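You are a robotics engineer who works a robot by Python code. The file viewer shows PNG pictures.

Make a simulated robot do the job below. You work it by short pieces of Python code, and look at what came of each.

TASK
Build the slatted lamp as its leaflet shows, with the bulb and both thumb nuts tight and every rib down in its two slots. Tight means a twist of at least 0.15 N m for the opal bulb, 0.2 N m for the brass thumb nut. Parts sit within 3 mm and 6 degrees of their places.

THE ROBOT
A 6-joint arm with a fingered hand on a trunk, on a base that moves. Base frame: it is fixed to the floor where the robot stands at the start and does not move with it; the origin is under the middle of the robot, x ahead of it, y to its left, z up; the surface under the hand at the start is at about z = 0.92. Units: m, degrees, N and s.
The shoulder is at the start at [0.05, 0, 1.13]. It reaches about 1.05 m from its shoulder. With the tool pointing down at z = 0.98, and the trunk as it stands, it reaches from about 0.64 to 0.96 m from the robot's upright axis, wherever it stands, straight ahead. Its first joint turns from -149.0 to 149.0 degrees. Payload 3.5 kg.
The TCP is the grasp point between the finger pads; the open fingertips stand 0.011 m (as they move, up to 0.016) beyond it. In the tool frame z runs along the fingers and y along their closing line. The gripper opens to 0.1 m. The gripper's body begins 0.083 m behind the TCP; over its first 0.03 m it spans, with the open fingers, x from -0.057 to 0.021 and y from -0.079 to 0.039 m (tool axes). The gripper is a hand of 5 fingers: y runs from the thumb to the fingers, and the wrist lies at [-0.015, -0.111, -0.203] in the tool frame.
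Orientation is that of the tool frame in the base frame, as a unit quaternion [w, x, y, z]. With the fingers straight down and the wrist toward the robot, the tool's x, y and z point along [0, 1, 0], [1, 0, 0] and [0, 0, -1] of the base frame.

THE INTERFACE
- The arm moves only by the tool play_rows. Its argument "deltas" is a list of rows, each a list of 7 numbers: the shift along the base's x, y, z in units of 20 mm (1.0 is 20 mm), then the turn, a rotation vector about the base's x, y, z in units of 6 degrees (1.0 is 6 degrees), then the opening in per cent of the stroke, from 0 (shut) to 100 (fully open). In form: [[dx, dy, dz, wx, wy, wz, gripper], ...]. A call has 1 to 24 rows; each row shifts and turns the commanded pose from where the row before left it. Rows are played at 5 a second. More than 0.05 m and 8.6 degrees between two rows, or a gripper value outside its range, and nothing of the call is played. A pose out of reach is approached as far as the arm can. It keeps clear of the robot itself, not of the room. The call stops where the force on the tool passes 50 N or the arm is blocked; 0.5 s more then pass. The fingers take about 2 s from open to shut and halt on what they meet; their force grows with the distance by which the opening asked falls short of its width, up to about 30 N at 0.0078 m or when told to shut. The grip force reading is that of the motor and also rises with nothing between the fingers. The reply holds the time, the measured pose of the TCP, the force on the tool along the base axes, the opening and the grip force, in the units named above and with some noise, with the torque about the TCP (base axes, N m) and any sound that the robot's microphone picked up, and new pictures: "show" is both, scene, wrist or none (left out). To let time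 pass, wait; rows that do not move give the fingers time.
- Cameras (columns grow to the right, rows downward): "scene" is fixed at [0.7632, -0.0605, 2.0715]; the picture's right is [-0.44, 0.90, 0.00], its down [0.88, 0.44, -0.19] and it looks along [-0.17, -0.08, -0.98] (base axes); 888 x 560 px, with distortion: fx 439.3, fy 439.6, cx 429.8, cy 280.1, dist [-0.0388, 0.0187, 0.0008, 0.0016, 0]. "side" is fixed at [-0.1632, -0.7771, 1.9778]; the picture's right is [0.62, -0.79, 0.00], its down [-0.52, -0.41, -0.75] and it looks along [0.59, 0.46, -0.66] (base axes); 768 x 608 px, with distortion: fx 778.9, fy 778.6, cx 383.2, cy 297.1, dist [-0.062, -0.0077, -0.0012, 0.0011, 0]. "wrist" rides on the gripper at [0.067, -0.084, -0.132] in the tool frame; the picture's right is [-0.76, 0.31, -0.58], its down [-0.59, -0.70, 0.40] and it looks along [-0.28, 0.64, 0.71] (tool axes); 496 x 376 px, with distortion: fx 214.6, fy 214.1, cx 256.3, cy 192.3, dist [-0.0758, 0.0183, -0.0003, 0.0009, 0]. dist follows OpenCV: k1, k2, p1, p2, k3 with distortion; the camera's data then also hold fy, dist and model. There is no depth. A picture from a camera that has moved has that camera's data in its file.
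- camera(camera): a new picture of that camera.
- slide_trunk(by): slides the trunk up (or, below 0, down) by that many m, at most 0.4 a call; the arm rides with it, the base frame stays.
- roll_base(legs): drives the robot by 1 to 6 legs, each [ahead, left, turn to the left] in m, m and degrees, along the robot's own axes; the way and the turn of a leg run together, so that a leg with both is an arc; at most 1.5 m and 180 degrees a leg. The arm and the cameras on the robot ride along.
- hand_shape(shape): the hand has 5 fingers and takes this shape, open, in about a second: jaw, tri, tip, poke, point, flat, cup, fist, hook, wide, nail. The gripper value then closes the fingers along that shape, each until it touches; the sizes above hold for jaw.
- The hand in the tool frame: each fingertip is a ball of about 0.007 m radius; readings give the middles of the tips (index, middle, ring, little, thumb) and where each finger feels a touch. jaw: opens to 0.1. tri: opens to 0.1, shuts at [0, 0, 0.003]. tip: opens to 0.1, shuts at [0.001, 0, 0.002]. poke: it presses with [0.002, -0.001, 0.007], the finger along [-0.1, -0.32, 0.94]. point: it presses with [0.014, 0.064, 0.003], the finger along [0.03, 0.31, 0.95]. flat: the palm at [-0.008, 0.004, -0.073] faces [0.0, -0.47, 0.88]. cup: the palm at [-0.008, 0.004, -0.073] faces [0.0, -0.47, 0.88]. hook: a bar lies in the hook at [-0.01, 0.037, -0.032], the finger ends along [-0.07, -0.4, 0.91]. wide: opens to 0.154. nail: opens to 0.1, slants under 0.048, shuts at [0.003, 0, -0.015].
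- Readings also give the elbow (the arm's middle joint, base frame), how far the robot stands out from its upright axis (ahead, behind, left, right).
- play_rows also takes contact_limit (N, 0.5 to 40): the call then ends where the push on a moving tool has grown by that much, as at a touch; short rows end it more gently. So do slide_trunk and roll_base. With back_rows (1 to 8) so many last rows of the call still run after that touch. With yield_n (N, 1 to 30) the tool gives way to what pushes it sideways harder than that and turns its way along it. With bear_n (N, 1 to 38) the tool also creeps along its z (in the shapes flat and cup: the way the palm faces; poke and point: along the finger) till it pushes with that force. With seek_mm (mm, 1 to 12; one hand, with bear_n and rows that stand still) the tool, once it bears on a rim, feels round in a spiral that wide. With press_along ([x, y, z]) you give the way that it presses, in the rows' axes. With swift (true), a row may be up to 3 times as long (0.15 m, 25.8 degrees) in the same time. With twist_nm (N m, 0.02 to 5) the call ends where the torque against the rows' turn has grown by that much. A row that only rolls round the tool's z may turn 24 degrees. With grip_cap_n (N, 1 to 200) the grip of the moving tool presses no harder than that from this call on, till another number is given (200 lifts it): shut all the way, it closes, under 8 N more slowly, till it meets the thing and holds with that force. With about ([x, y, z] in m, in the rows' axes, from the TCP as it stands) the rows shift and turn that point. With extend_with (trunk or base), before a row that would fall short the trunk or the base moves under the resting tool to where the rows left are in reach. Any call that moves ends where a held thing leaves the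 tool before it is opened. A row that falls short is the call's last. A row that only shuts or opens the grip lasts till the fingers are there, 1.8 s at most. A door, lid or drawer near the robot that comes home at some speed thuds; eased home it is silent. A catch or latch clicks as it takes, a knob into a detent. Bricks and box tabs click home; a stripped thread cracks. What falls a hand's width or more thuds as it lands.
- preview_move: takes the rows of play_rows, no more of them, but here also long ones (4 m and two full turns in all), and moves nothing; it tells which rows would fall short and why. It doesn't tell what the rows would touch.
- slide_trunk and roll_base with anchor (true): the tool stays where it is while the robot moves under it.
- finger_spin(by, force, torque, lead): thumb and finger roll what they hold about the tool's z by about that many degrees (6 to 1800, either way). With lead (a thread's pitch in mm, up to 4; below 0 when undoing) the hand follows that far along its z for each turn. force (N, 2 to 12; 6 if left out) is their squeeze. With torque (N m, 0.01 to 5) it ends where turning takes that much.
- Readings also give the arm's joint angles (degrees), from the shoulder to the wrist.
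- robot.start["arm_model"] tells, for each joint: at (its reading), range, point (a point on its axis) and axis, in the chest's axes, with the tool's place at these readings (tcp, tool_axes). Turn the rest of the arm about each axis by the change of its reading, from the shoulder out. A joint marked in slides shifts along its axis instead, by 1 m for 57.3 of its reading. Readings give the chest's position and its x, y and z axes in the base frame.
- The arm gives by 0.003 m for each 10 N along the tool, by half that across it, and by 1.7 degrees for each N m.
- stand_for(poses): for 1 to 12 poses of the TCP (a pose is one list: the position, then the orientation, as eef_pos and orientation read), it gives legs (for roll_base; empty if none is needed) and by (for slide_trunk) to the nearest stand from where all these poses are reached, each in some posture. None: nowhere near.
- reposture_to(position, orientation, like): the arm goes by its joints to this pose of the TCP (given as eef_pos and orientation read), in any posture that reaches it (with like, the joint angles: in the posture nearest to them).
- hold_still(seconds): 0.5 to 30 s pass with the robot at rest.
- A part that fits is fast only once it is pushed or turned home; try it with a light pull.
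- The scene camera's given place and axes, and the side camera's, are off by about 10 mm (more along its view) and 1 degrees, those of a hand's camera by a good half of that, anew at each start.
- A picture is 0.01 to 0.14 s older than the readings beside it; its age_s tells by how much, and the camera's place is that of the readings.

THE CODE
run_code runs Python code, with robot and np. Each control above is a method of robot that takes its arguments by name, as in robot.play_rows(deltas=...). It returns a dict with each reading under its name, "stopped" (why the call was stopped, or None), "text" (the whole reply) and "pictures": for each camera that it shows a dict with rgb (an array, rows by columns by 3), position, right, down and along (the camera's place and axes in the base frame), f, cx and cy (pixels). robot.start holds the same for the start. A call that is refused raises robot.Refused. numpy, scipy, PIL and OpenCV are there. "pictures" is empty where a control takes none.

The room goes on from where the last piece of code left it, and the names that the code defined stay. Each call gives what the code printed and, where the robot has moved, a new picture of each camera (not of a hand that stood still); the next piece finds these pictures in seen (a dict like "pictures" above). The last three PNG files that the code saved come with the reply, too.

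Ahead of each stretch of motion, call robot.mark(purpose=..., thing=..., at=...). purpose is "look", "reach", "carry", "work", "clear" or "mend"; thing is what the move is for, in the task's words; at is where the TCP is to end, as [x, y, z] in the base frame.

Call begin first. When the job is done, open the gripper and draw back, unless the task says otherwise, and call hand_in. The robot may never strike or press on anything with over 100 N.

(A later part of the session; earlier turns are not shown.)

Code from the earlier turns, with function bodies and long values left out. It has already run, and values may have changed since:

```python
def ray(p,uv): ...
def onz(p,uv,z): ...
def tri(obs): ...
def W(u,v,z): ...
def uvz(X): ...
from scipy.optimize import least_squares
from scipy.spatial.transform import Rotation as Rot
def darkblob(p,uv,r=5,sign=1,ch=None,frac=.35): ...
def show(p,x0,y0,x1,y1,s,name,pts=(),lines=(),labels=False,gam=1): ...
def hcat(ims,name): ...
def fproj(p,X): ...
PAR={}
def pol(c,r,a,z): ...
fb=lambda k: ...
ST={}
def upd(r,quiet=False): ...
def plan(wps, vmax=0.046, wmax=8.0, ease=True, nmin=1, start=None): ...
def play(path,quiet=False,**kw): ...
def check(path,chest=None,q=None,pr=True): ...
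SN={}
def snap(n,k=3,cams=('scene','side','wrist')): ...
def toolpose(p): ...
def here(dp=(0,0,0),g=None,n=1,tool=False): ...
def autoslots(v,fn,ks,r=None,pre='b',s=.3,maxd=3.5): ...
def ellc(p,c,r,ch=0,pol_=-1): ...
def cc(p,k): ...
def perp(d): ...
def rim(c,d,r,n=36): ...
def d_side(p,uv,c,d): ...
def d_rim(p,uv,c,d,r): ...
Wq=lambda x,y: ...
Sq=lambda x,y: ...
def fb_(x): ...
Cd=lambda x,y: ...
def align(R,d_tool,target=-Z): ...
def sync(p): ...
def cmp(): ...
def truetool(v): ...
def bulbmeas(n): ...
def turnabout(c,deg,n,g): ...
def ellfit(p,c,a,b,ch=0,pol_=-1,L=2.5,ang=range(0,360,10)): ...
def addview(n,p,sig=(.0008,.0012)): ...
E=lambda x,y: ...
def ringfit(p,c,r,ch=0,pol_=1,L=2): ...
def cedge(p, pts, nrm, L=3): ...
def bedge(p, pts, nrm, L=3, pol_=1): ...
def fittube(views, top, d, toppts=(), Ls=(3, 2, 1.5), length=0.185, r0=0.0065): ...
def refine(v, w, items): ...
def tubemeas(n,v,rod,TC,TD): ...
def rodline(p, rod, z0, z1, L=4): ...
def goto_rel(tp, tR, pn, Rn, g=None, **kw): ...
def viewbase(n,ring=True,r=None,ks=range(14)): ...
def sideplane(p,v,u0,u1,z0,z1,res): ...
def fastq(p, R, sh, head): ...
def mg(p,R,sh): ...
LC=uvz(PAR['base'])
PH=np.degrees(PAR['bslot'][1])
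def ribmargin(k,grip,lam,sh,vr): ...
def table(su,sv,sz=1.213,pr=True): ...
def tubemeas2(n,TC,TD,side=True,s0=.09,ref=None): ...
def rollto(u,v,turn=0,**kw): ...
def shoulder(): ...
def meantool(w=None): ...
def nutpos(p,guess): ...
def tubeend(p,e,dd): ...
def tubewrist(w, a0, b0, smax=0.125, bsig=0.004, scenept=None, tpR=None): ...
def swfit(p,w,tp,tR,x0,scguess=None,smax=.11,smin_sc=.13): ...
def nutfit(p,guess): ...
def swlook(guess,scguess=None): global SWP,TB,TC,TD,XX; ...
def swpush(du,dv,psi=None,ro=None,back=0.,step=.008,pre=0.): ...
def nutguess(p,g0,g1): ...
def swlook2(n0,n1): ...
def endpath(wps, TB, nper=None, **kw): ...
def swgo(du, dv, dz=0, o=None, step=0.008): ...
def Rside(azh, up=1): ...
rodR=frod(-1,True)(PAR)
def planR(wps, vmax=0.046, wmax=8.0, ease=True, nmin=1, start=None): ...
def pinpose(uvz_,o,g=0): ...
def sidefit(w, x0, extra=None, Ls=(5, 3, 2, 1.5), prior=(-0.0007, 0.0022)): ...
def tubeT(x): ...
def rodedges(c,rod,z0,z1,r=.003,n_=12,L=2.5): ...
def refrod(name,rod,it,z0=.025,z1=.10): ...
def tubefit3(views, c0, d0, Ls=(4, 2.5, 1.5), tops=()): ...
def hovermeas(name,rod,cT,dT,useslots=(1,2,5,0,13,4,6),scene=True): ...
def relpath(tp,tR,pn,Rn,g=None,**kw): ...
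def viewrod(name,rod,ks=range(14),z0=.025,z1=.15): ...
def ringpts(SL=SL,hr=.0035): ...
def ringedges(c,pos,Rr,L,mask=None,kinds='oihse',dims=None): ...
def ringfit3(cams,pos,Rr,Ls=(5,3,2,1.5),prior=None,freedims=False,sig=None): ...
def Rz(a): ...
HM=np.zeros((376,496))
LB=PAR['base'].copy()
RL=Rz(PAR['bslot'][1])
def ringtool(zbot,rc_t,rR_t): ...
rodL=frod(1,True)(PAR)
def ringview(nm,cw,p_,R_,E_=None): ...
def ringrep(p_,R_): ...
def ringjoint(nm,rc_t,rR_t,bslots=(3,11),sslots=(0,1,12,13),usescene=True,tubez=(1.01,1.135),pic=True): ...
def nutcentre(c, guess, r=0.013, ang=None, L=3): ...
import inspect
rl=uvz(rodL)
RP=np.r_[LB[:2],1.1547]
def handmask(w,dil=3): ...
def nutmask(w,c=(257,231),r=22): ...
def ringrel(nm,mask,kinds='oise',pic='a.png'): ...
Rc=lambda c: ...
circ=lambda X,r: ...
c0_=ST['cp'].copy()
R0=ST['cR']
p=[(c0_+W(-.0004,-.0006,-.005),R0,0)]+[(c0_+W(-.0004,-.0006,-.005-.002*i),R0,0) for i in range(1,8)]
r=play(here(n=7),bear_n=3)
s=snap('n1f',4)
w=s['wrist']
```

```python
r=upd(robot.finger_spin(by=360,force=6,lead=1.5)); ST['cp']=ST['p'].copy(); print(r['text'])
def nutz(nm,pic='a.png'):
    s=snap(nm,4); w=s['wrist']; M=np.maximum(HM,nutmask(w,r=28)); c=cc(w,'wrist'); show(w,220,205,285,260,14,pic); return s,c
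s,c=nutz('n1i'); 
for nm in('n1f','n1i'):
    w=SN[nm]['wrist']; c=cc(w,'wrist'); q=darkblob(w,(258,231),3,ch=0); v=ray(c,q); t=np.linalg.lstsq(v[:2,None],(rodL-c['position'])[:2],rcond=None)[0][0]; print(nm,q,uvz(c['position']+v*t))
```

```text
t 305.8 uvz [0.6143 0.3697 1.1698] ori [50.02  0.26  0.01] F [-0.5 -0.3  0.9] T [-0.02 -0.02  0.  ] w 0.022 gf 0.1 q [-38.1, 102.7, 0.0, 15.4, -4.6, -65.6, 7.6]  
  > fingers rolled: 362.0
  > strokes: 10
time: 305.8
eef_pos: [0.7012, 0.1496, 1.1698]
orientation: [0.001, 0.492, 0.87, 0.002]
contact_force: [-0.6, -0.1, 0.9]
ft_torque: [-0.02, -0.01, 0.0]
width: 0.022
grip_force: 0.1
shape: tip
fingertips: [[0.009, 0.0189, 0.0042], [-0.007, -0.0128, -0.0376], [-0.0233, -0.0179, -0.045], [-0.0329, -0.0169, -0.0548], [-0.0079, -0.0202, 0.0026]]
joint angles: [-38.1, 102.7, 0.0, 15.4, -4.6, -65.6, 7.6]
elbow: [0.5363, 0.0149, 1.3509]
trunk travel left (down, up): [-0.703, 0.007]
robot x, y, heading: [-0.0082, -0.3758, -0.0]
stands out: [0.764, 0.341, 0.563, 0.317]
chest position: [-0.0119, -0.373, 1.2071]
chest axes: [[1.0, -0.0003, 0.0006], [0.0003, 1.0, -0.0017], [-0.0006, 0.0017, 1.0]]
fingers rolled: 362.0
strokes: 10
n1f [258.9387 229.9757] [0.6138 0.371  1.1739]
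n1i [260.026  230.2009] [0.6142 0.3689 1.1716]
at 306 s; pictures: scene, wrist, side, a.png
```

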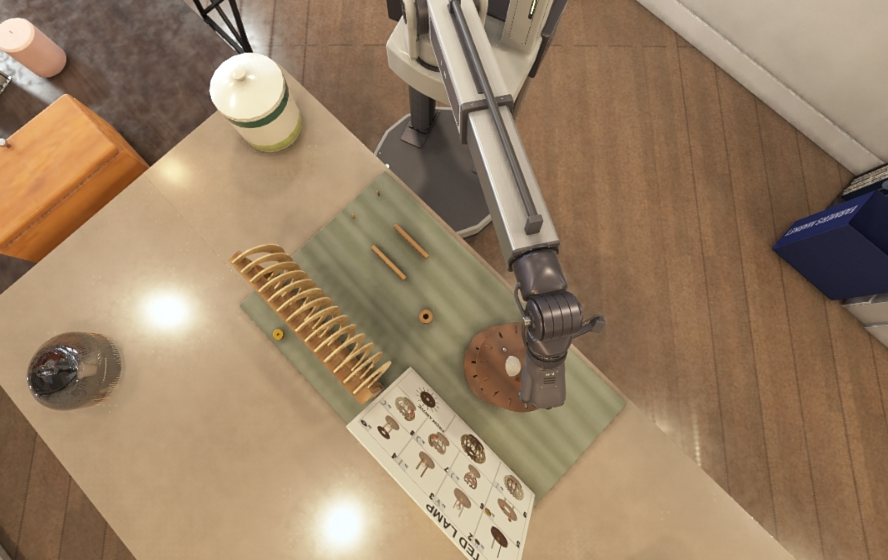

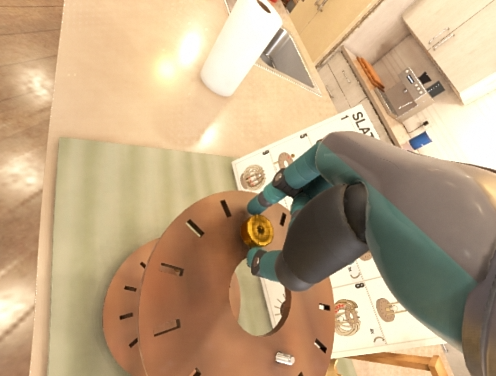

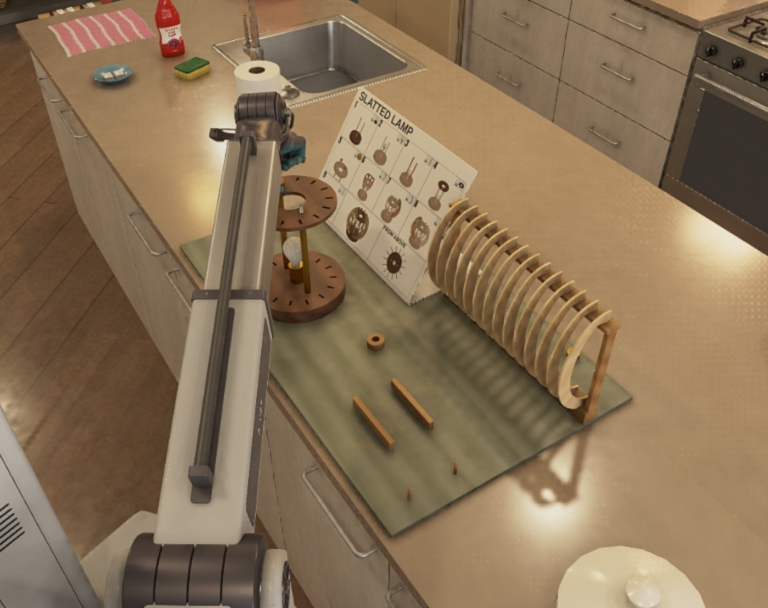

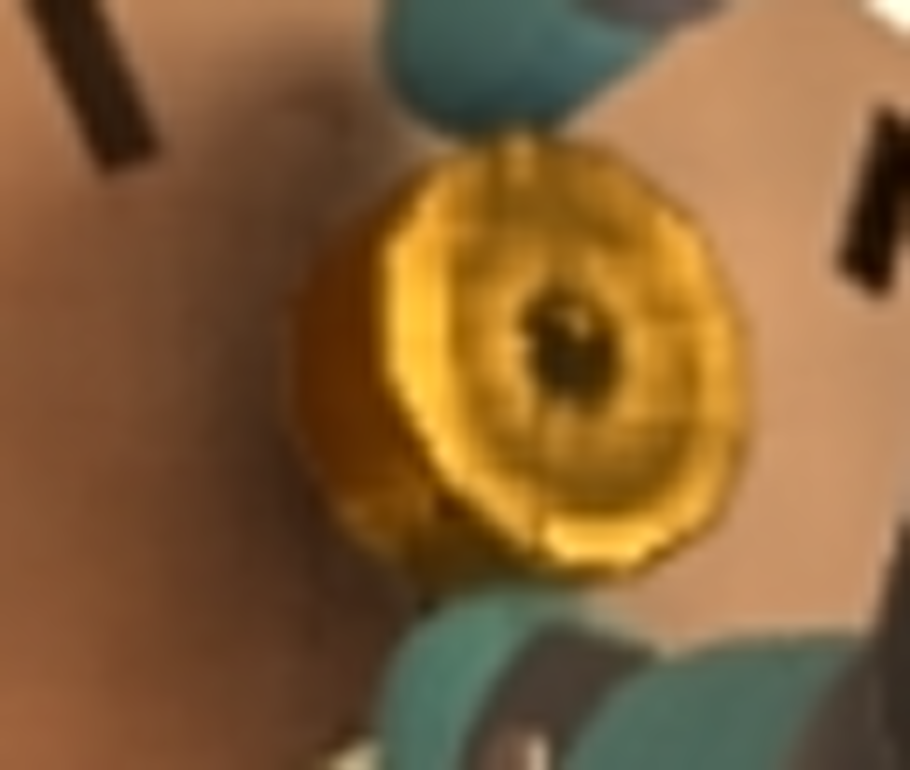

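```python
r=robot.play_rows(deltas=[[0,0,0,0,0,0,32]],grip_cap_n=200); upd(r)
r=upd(robot.finger_spin(by=720,force=8,lead=1.8,torque=.3)); ST['cp']=ST['p'].copy(); print(r['text'])
s,c=nutz('n1j'); 
for nm in('n1j',):
    w=SN[nm]['wrist']; c=cc(w,'wrist'); q=darkblob(w,(258,231),3,ch=0); v=ray(c,q); t=np.linalg.lstsq(v[:2,None],(rodL-c['position'])[:2],rcond=None)[0][0]; print(nm,q,uvz(c['position']+v*t))
```

```text
t 311.1 uvz [0.6143 0.3697 1.1698] ori [50.02  0.26  0.01] F [0.1 0.3 0.2] T [-0.02 -0.02 -0.02] w 0.0274 gf 0.0 q [-38.1, 102.7, 0.0, 15.4, -4.6, -65.6, 7.6]  
  > mean force: [0.03, -0.04, 0.1]
  > joints allow a turn about the tool's z of: [60.0, -60.0]
t 353.2 uvz [0.614  0.3689 1.1652] ori [50.02  0.26  0.01] F [-0.   0.1  0.4] T [-0.02 -0.04  0.03] w 0.0253 gf 0.0 q [-38.1, 102.4, 0.0, 15.3, -4.6, -65.3, 7.7]  
  > mean force: [0.24, -0.4, 0.04]
  > fingers rolled: 723.0
  > strokes: 20
time: 353.2
eef_pos: [0.7007, 0.1489, 1.1652]
orientation: [0.001, 0.492, 0.87, 0.002]
contact_force: [0.0, 0.1, 0.4]
mean force: [0.24, -0.4, 0.04]
ft_torque: [-0.03, -0.03, 0.03]
width: 0.0253
grip_force: 0.0
shape: tip
fingertips: [[0.0079, 0.0196, 0.0042], [-0.0086, -0.0129, -0.0364], [-0.0238, -0.0177, -0.045], [-0.032, -0.0165, -0.0552], [-0.0079, -0.02, 0.0028]]
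joint angles: [-38.1, 102.4, 0.0, 15.3, -4.6, -65.3, 7.7]
elbow: [0.5379, 0.0185, 1.348]
trunk travel left (down, up): [-0.703, 0.007]
robot x, y, heading: [-0.0082, -0.3758, -0.0]
stands out: [0.764, 0.341, 0.563, 0.317]
chest position: [-0.0119, -0.373, 1.2071]
chest axes: [[1.0, -0.0003, 0.0006], [0.0003, 1.0, -0.0017], [-0.0006, 0.0017, 1.0]]
fingers rolled: 723.0
strokes: 20
n1j [261.2967 231.652 ] [0.6146 0.3671 1.1699]
at 353 s; pictures: scene, wrist, side, a.png
```

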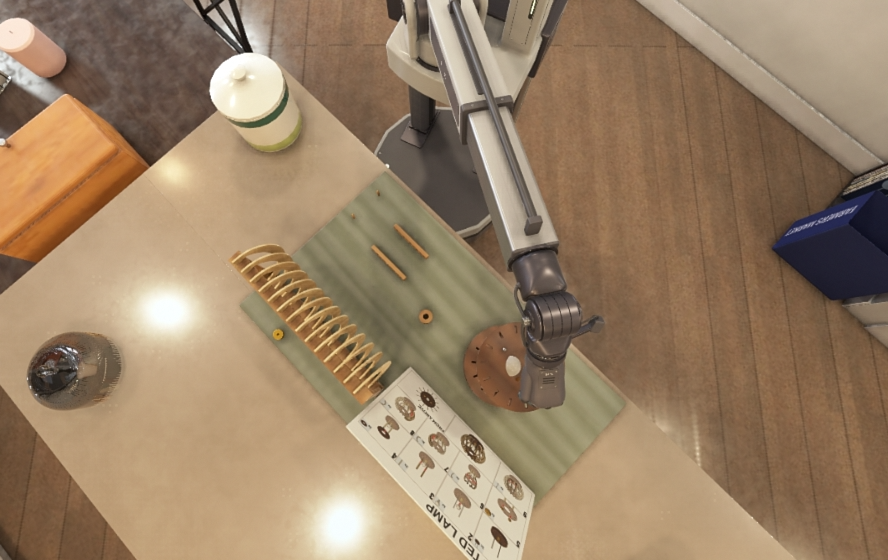

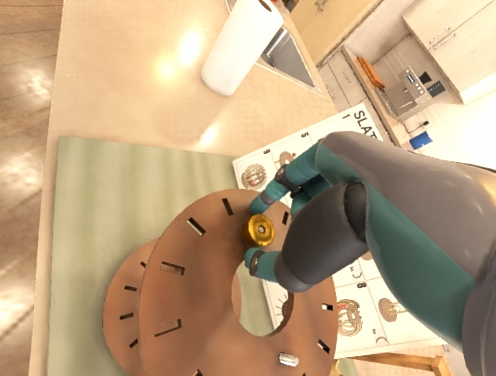

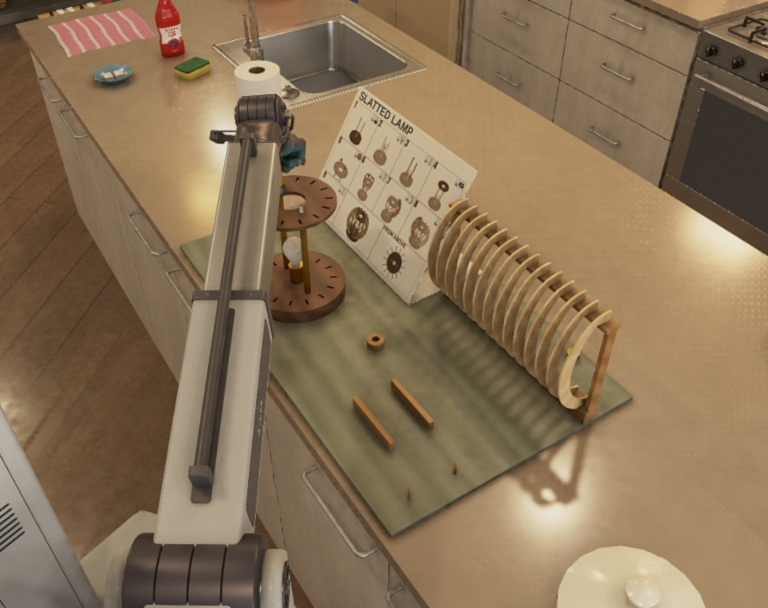

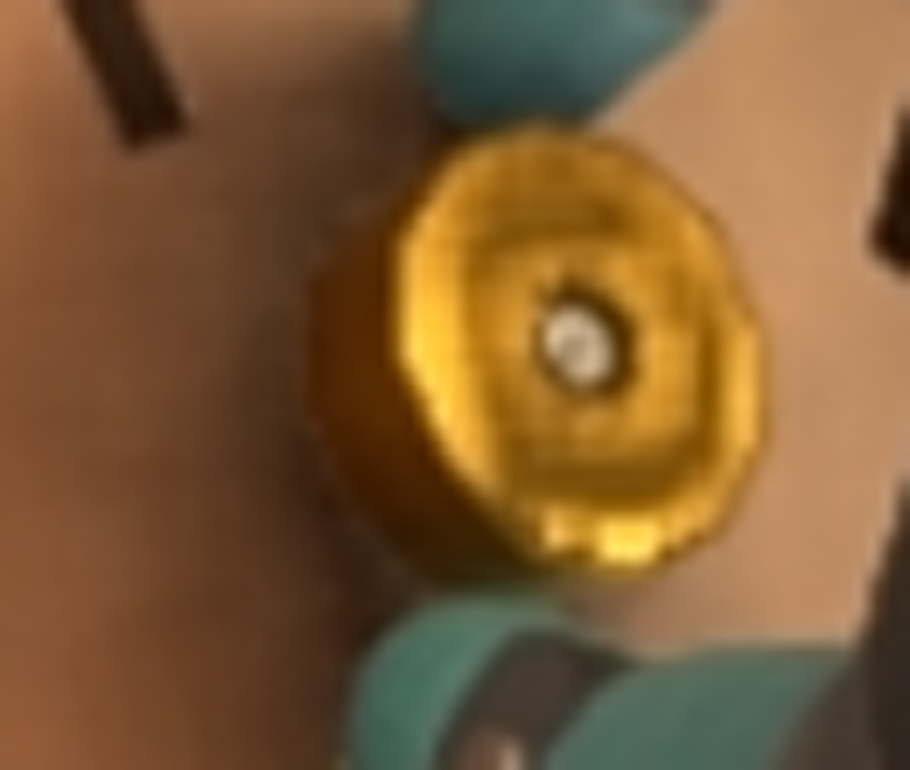

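```python
r=robot.play_rows(deltas=[[0,0,.08,0,0,0,32]]); upd(r)
r=upd(robot.finger_spin(by=540,force=8,lead=.6,torque=.3)); ST['cp']=ST['p'].copy(); print(r['text'])
s,c=nutz('n1k'); 
```

```text
t 353.9 uvz [0.613  0.3686 1.1676] ori [50.02  0.26  0.01] F [0.4 0.3 0.3] T [ 0.02 -0.02  0.01] w 0.028 gf 0.0 q [-38.1, 102.5, 0.0, 15.3, -4.6, -65.4, 7.6]  
  > joints allow a turn about the tool's z of: [60.0, -60.0]
t 394.2 uvz [0.6179 0.358  1.1659] ori [-11.25   0.13  -0.47] F [-1.   1.4  2.3] T [0.05 0.06 0.02] w 0.0373 gf 0.1 q [-44.6, 101.6, 0.0, 18.6, -35.6, -90.7, 70.7] STOP: it turns too hard, or the strokes slip, at about 0.27 N m
  > mean force: [-0.55, -0.59, 0.66]
  > touch: [-, -, -, -, [0.0035, -0.0264, 0.0107]]
  > fingers rolled: 326.0
  > strokes: 8
  > stopped: it turns too hard, or the strokes slip, at about 0.27 N m
time: 394.2
eef_pos: [0.7008, 0.1373, 1.1659]
orientation: [0.003, 0.867, 0.498, -0.003]
contact_force: [-0.5, 1.6, 2.3]
mean force: [-0.55, -0.59, 0.66]
ft_torque: [0.07, 0.04, 0.02]
width: 0.0373
grip_force: 0.1
shape: tip
fingertips: [[-0.0001, 0.0239, 0.0042], [-0.0079, -0.0123, -0.0324], [-0.0226, -0.0173, -0.0409], [-0.033, -0.0156, -0.0491], [-0.0006, -0.0267, 0.0027]]
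touch: [-, -, -, -, [0.0035, -0.0264, 0.0107]]
joint angles: [-44.6, 101.6, 0.0, 18.6, -35.6, -90.7, 70.7]
elbow: [0.5294, 0.1117, 1.3498]
trunk travel left (down, up): [-0.703, 0.007]
robot x, y, heading: [-0.0082, -0.3758, -0.0]
stands out: [0.755, 0.341, 0.641, 0.317]
chest position: [-0.0123, -0.3728, 1.2071]
chest axes: [[1.0, -0.0003, 0.0009], [0.0003, 1.0, -0.0018], [-0.0009, 0.0018, 1.0]]
fingers rolled: 326.0
strokes: 8
stopped: it turns too hard, or the strokes slip, at about 0.27 N m
at 394 s; pictures: scene, wrist, side, a.png
```

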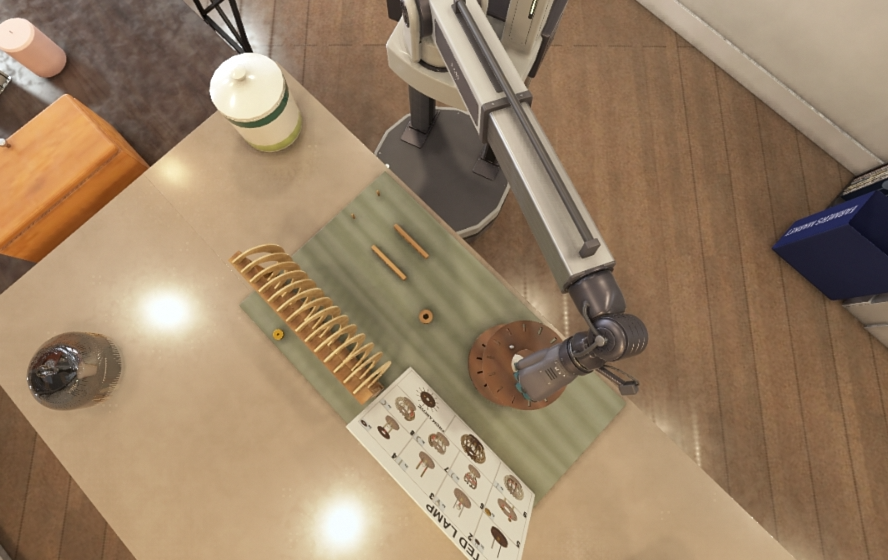

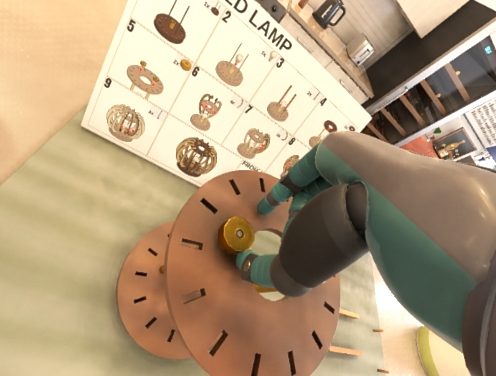

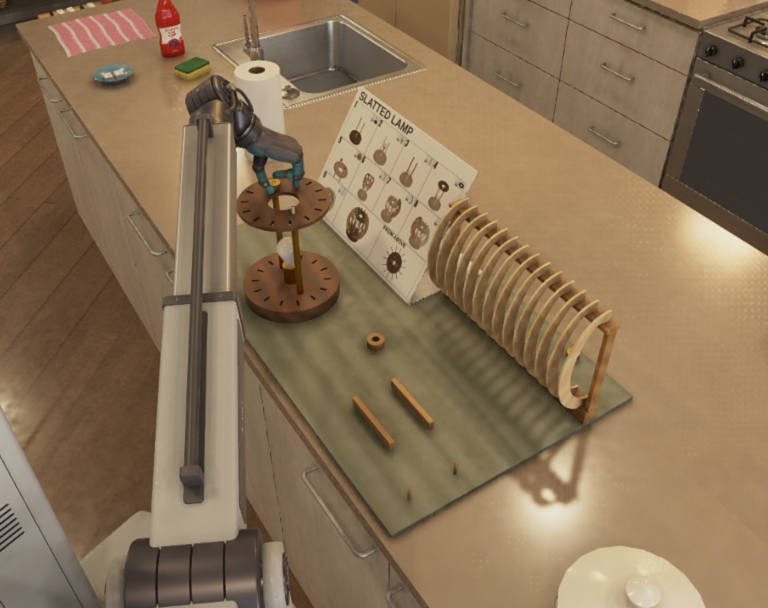

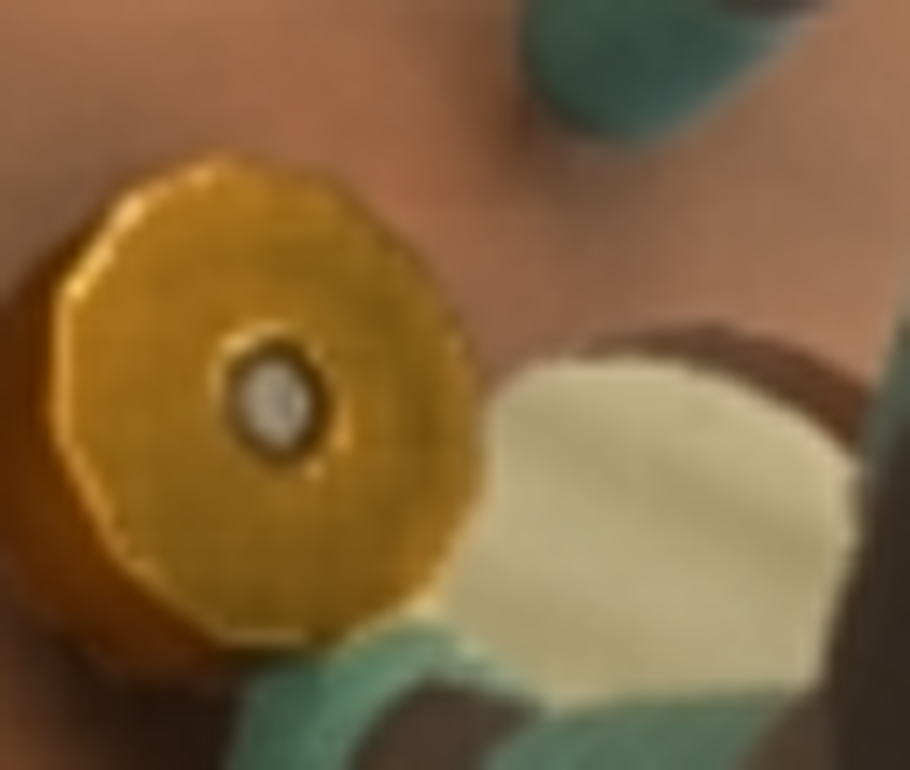

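```python
s=snap('lm',6)
a=show(SN['n1j']['side'],225,160,365,330,5.5,None); b=show(s['side'],225,160,365,330,5.5,None); hcat([a,b],'a.png')
a=show(SN['cur']['scene'],450,305,580,425,7,None); b=show(s['scene'],450,305,580,425,7,None); hcat([a,b],'b.png')
show(s['wrist'],100,150,360,376,4.5,'c.png'); print({k:v for k,v in PAR.items() if not k.startswith('d_')})
```

```text
{'scene': array([ 0.0043,  0.0027,  0.0304,  0.0005, -0.0021, -0.0115]), 'side': array([-0.003 ,  0.0027, -0.    , -0.0039, -0.0047, -0.0023]), 'wrist': array([-0.0017,  0.0022, -0.0009,  0.0059, -0.0005, -0.0025]), 'base': array([0.6856, 0.1061, 0.9615]), 'bslot': array([ 0.073 , -0.0086]), 'rod': array([0.046 , 1.1692]), 'sock': array([1.001]), 'ring': array([ 0.5416, -0.2405,  0.9597]), 'rslot': array([ 0.0728, -0.057 ]), 'zm': array([0.9316]), 't1': array([ 0.4206, -0.3731]), 't2': array([ 0.5054, -0.4031]), 'tl': array([0.185]), 'm00': array([ 0.3508, -0.3917]), 'm10': array([ 0.8379, -0.5626]), 'm01': array([0.638 , 0.4179]), 'lf1': array([ 0.9308, -0.149 ,  1.194 ]), 'lf2': array([ 0.7882, -0.0995,  0.9338]), 'lf3': array([0.925 , 0.2952, 0.9408]), 'nut1': array([ 0.7256, -0.1148,  0.9462]), 'bulb': array([ 0.6592, -0.1181,  0.9909]), 'rib0': array([ 0.7529, -0.5105,  1.1709]), 'rib13': array([ 0.8741, -0.1663,  1.1708]), 'rail': array([ 0.7518, -0.5301,  1.153 ])}
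at 394 s; pictures: a.png, b.png, c.png
```

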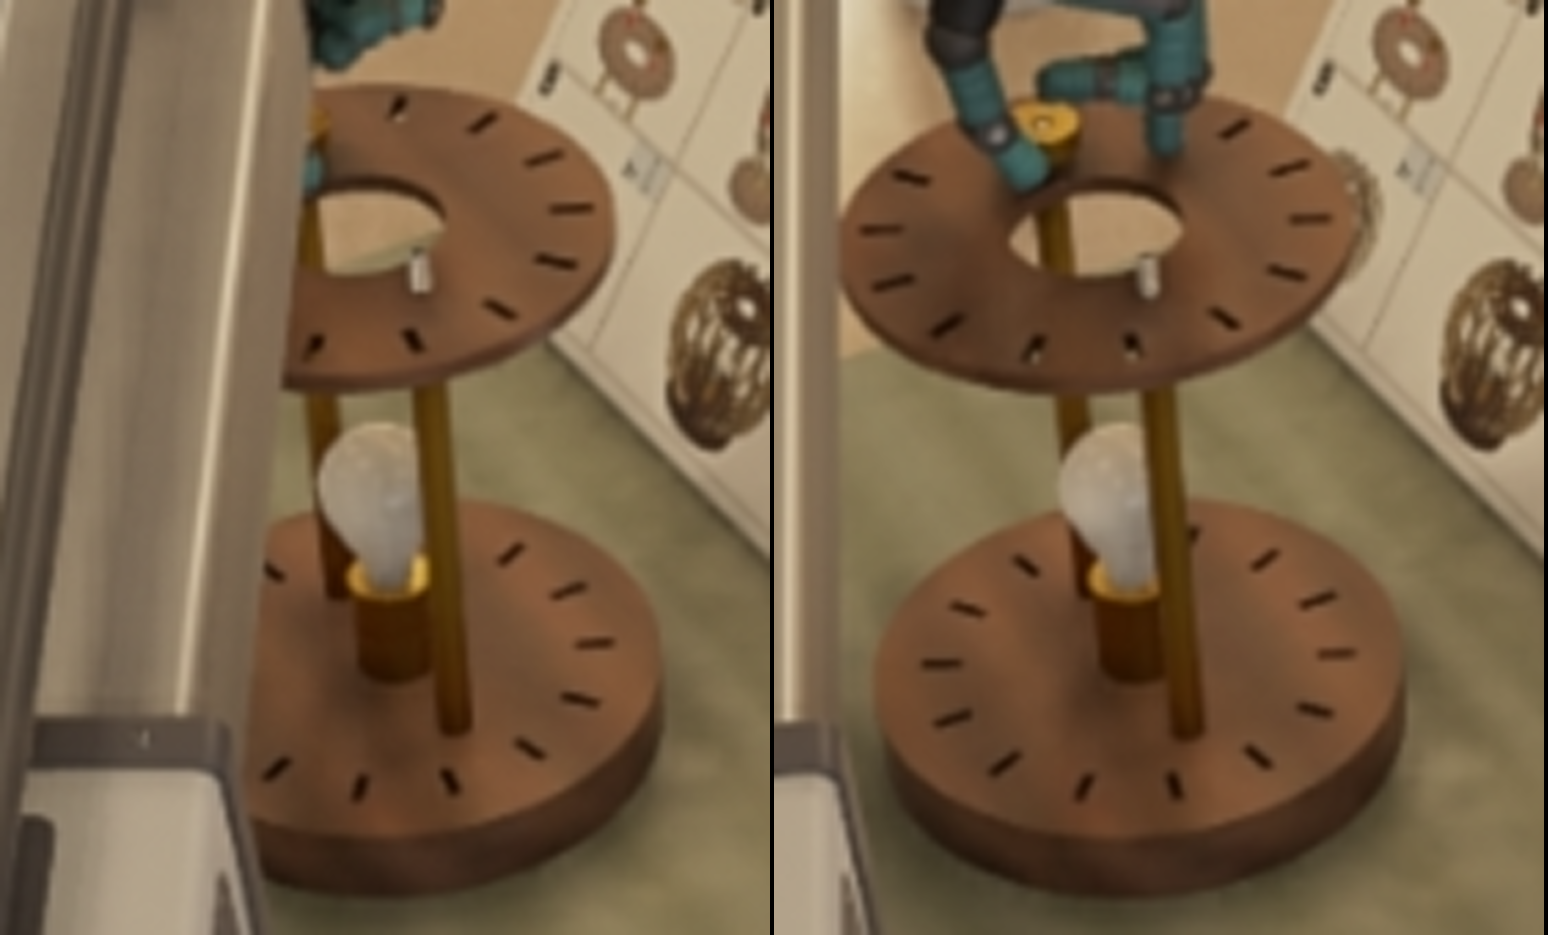

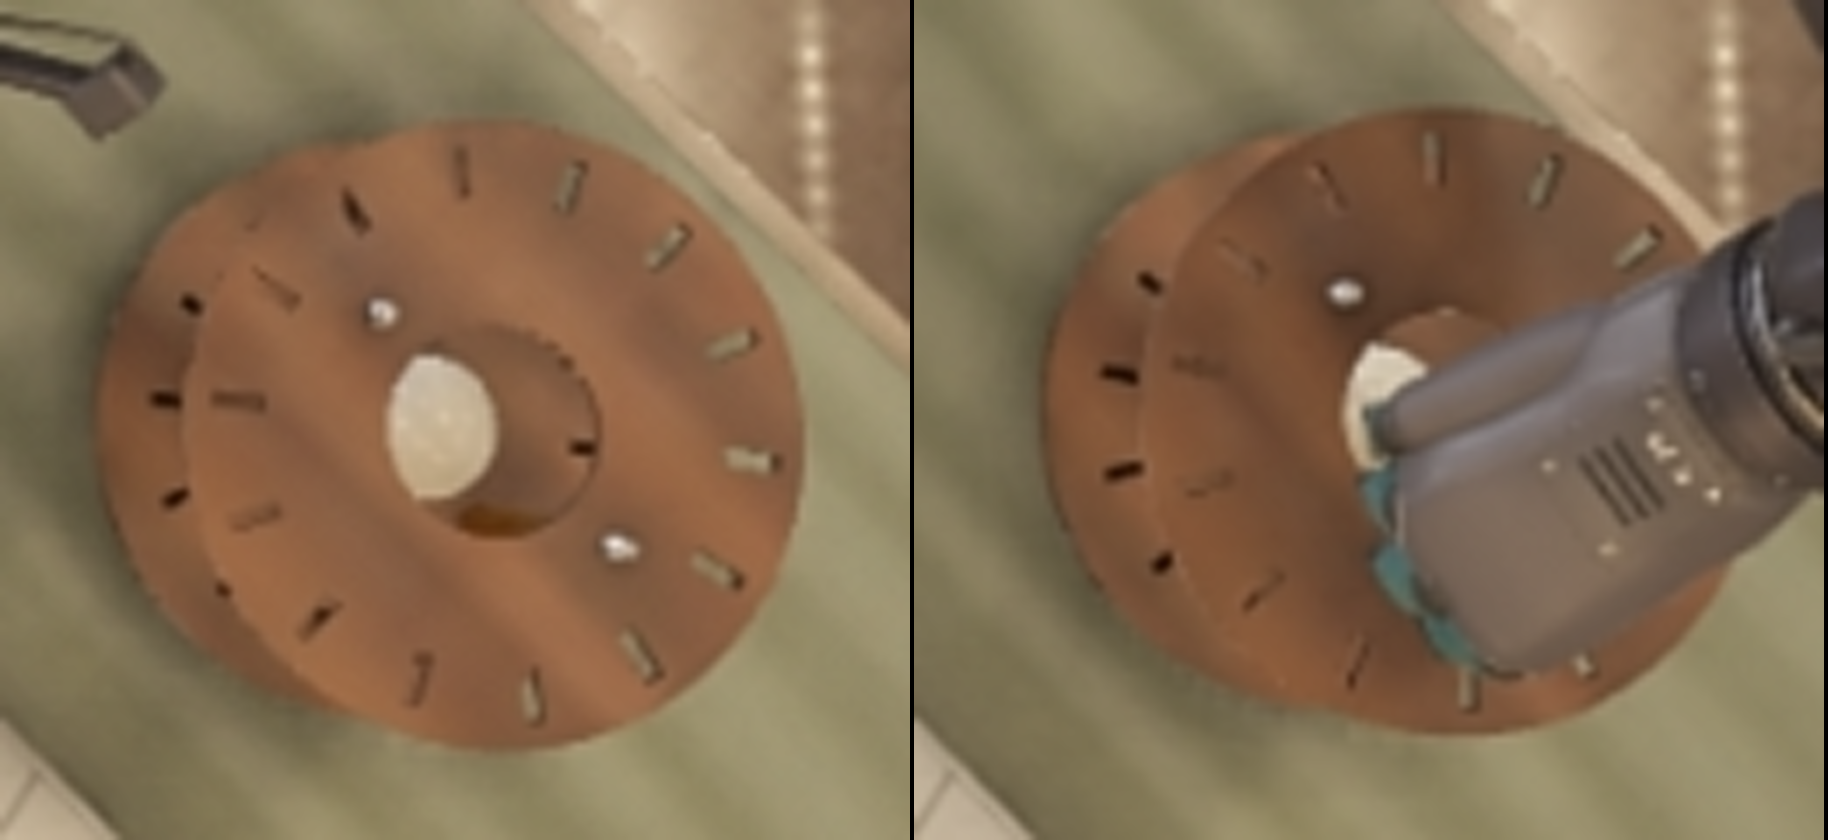

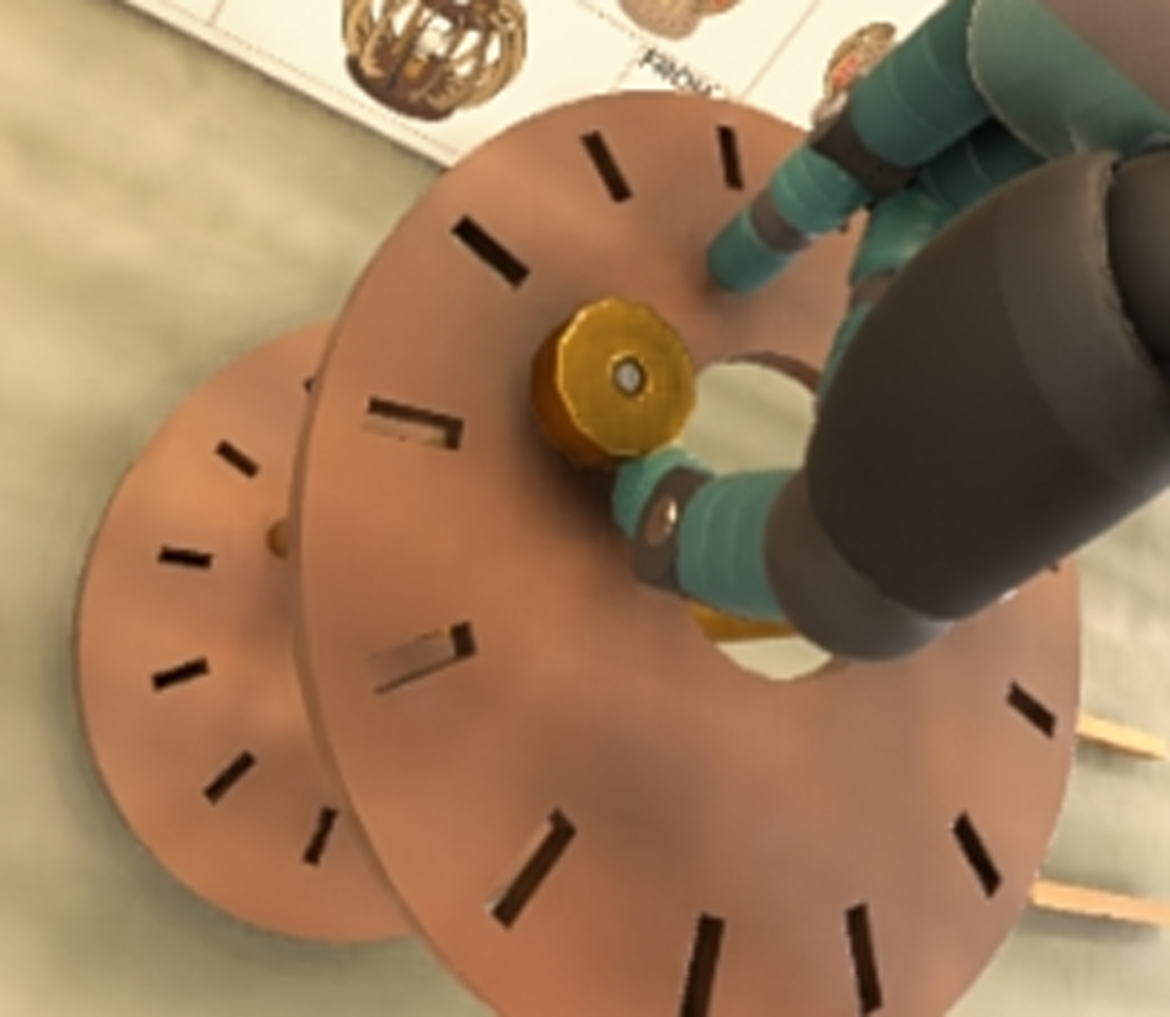

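```python
def slotpts(c0,ph,z,r=.073):
    a=np.radians(ph)+np.arange(14)*2*np.pi/14; return np.array([W(c0[0]+r*np.cos(x),c0[1]+r*np.sin(x),z) for x in a])
def fitdisc(c,c0,ph,z,ks,rr=4,freez=False,it=3,frac=.4):
    x=np.r_[c0[:2],ph,z]
    for i in range(it):
        q=fproj(c,slotpts(x[:2],x[2],x[3]))[ks]; b=np.array([darkblob(c,a,rr,frac=frac) for a in q])
        s=least_squares(lambda y:np.r_[(fproj(c,slotpts(y[:2],y[2],y[3]))[ks]-b).ravel()/.2,(y[3]-z)/(.01 if freez else 1e-5)],x,x_scale=[1e-3,1e-3,1,1e-3],loss='soft_l1'); x=s.x
    print('disc',x.round(4),'rms px %.2f'%(.2*np.sqrt(np.mean(s.fun[:-1]**2)))); return x,b
cs=cc(SN['lm']['side'],'side'); cs0=cc(SN['cur']['side'],'side'); cw=cc(SN['lm']['wrist'],'wrist')
print('before'); fitdisc(cs0,uvz(LB),-.5,.9615,[4,5,6,7,8,9]); fitdisc(cs0,uvz(LB),-.5,1.1547,[0,1,5,6,7,8,9,10,11,12,13])
cs1=cc(SN['n1j']['side'],'side'); fitdisc(cs1,uvz(LB),-.5,.9615,[0,1,8,9,10,11,12,13])
print('after'); xb,b1=fitdisc(cs,[.604,.326],-4.5,.9615,[0,1,4,5,6,7,8,9,10,11,12,13]); xr,b2=fitdisc(cs,[.604,.326],-4.5,1.1547,[0,1,5,6,7,8,11,12,13])
xw,b3=fitdisc(cw,xb,xb[2],.9615,[3,4,5,6,7],rr=7)
show(cs,225,160,365,330,5.5,'a.png',pts=np.vstack([b1,b2])); show(cw,100,150,360,376,4.5,'c.png',pts=np.vstack([b3,fproj(cw,slotpts(xr[:2],xr[2],1.1547))]));
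```

```text
before
disc [ 0.614   0.3239 -0.169   0.9615] rms px 0.08
disc [ 0.6141  0.3232 -0.4565  1.1547] rms px 0.21
disc [ 0.614   0.3235 -0.5804  0.9615] rms px 0.18
after
disc [ 0.6035  0.3297 -5.1165  0.9615] rms px 0.13
disc [ 0.603   0.3288 -5.0114  1.1547] rms px 0.15
disc [ 0.6037  0.3288 -5.0236  0.9615] rms px 0.10
at 394 s; pictures: a.png, c.png
```

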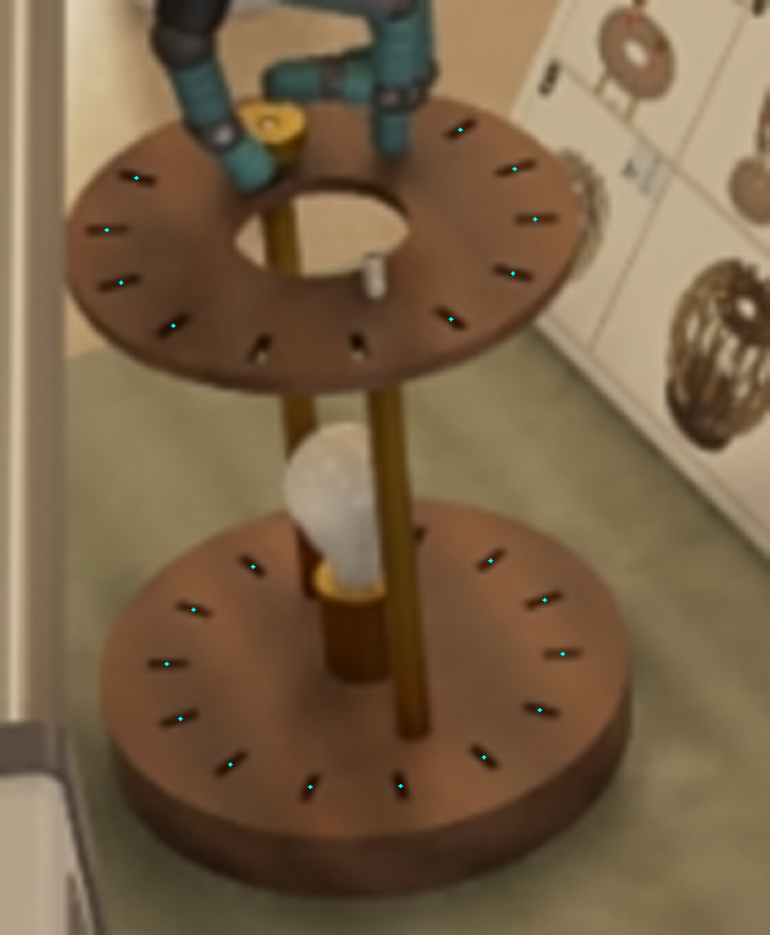

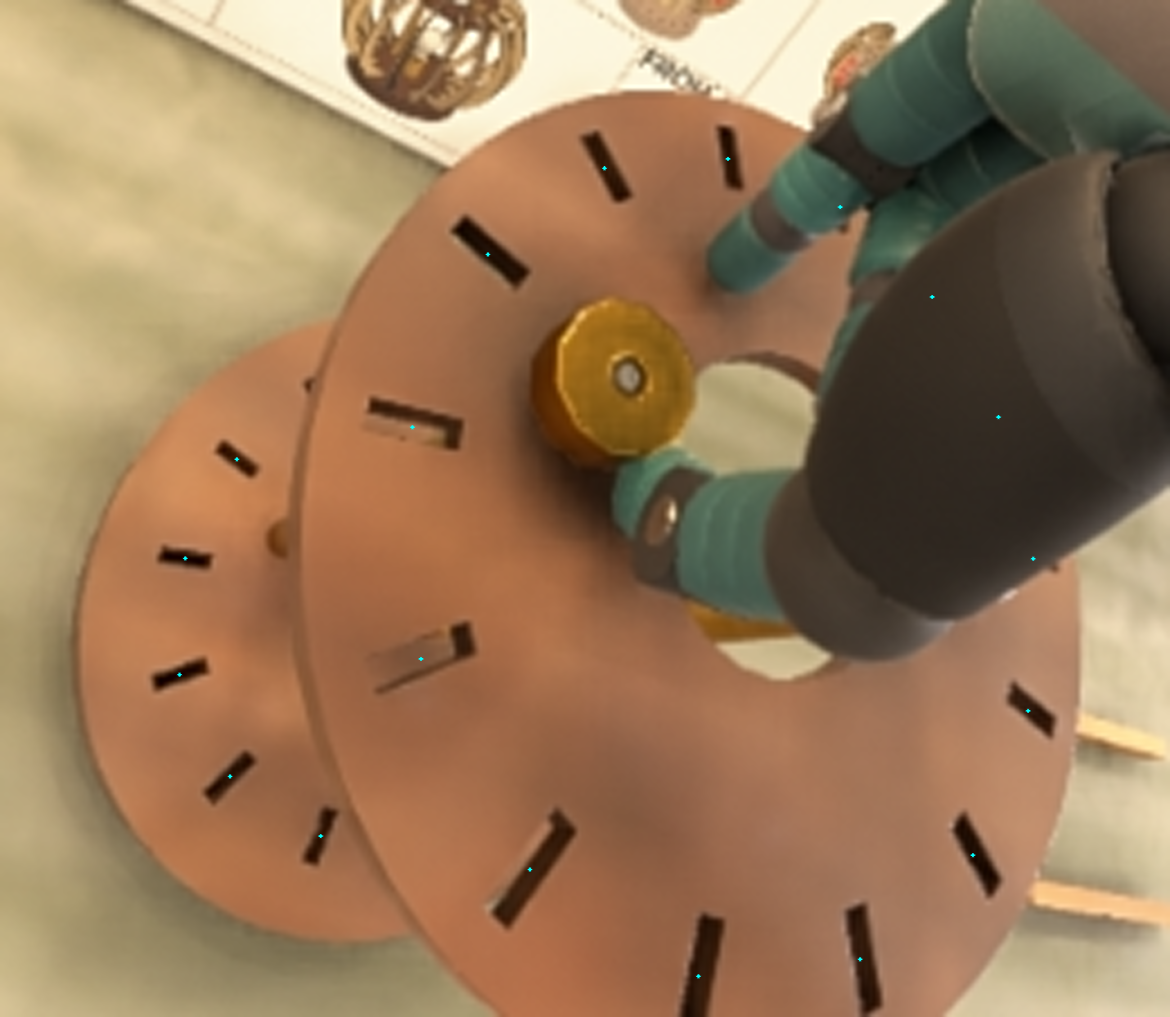

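```python
def setlamp(u,v,ph):
    global LB,PH,rodL,rodR,RP,RL,LC
    LB=W(u,v,.9615); PH=ph; a=np.radians(ph); d=W(-np.sin(a),np.cos(a),0)*.046; rodL=np.r_[(LB+d)[:2],1.1692]; rodR=np.r_[(LB-d)[:2],1.1692]; RP=np.r_[LB[:2],1.1547]
    RL=Rot.from_euler('z',-19+ph,degrees=True).as_matrix(); LC=uvz(LB); PAR['base']=LB.copy(); PAR['bslot']=np.array([.073,np.radians(ph)]); print(uvz(rodL),uvz(rodR))
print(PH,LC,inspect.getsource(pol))
setlamp(.6034,.3293,-5.05)
print(uvz(fb(0)(PAR)),uvz(slotpts(LC,PH,.9615)[0]))
q=darkblob(SN['lm']['wrist'],(239.5,233.5),2,sign=-1,ch=2); qs=darkblob(SN['lm']['side'],(273.5,182),2,sign=-1,ch=2); X,res=tri([(cw,q),(cs,qs)]); print('nut top',uvz(X),res, uvz(onz(cw,q,1.1692)))
pv=robot.preview_move(deltas=[[0,0,0,0,0,0,45],[0,0,.1,0,0,1,45]]); print(pv['text'])
r=robot.camera(camera='wrist'); print(r.keys(), r['text'])
```

```text
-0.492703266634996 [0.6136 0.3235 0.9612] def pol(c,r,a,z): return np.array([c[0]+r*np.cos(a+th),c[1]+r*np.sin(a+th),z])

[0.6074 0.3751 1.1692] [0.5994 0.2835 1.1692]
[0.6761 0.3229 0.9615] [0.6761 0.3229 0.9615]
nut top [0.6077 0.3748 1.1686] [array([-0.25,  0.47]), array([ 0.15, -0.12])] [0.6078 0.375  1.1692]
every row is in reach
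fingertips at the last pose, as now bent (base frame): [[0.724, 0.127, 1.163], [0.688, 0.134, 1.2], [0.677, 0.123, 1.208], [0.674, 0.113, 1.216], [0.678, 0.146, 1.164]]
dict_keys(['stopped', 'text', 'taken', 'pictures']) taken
at 394 s; pictures: scene, wrist, side
```

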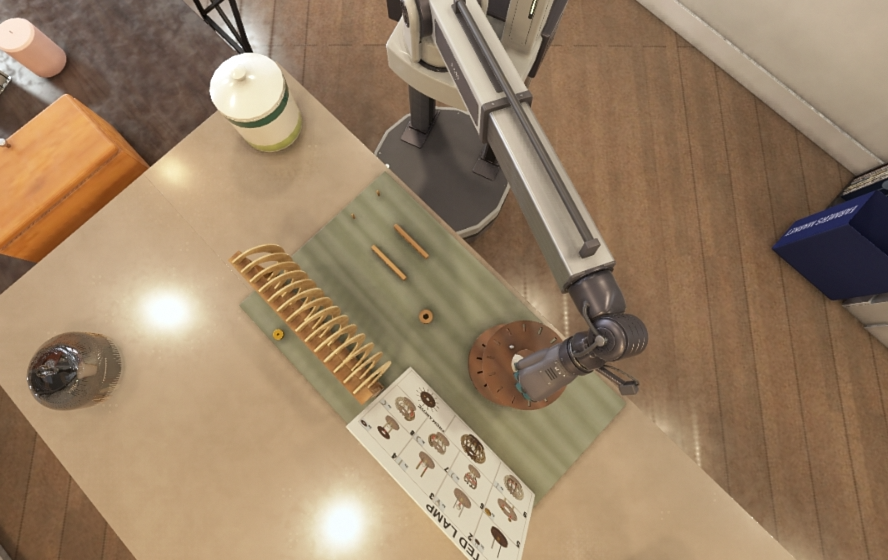

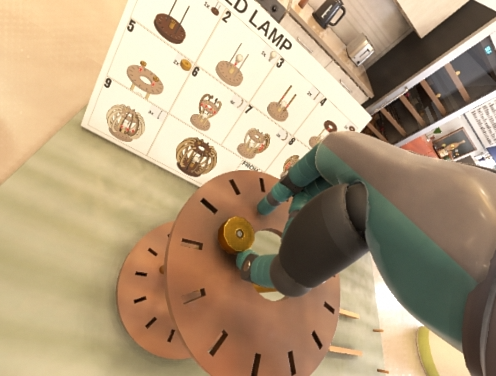

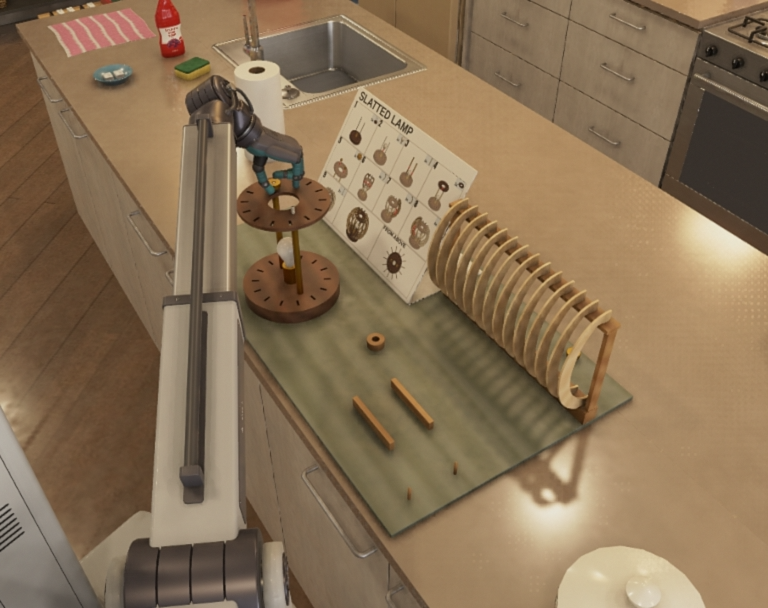

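```python
ST['cR']=ST['R'].copy(); ST['g']=40
robot.mark(purpose='mend',thing='brass thumb nut',at=W(.6077,.375,1.169).tolist())
p=plan([((.617,.359,1.170),(-6,0,0),48),((.611,.370,1.172),(15,0,0),46),((.6077,.375,1.1695),(60,0,0),38)],wmax=7.5)
print(len(p),check(p,pr=False))
r=play(p+[p[-1]]*2)
s=snap('n1m',3); w=s['wrist']; c=cc(w,'wrist'); show(w,220,195,295,265,12,'a.png'); q=darkblob(w,(259,231),2,sign=-1,ch=2); print(q,uvz(onz(c,q,1.1692)),uvz(toolpose(w)[0]))
```

```text
11 (np.float64(4.6944200293698835), array([[-44.5506, 102.114 ,   0.    ,  18.0611, -34.5394, -88.3089,  67.3243],
       [-44.243 , 102.3688,   0.    ,  17.508 , -32.5671, -84.4753,  61.1354],
       [-43.9139, 102.5429,   0.    ,  17.0752, -30.1558, -80.8214,  54.7779],
       [-43.392 , 102.6804,   0.    ,  16.6579, -27.2195, -77.3448,  48.0435],
       [-42.6394, 102.8   ,   0.    ,  16.2402, -23.7133, -74.1337,  40.8318],
       [-41.7876, 102.8919,   0.    ,  15.9054, -19.6887, -71.3281,  33.2271],
       [-40.8528, 102.9486,   0.    ,  15.6612, -15.1821, -69.0135,  25.2383],
       [-39.8531, 102.9636,   0.    ,  15.5129, -10.2636, -67.2703,  16.9081],
       [-38.8089, 102.9315,   0.    ,  15.4636,  -5.0411, -66.1654,   8.3163],
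       [-37.742 , 102.8481,   0.    ,  15.5145,   0.3445, -65.7436,  -0.4247],
       [-37.3138, 102.7997,   0.    ,  15.5626,   2.5086, -65.7707,  -3.9336]]))
t 397.0 uvz [0.6081 0.3728 1.1685] ori [60.07  0.25 -0.27] F [-0.4  0.6 -0.3] T [-0.03 -0.03 -0.03] w 0.0375 gf 0.1 q [-37.2, 102.6, 0.0, 15.6, 2.5, -65.5, -4.3]  
  > mean force: [-0.57, 0.38, 0.02]
  > joints allow a turn about the tool's z of: [70.0, -50.0]
   err mm [ 0.4 -2.2 -1. ]
[257.5913 227.8272] [0.6101 0.3761 1.1692] [0.6113 0.3745 1.1681]
at 397 s; pictures: scene, wrist, side, a.png
```

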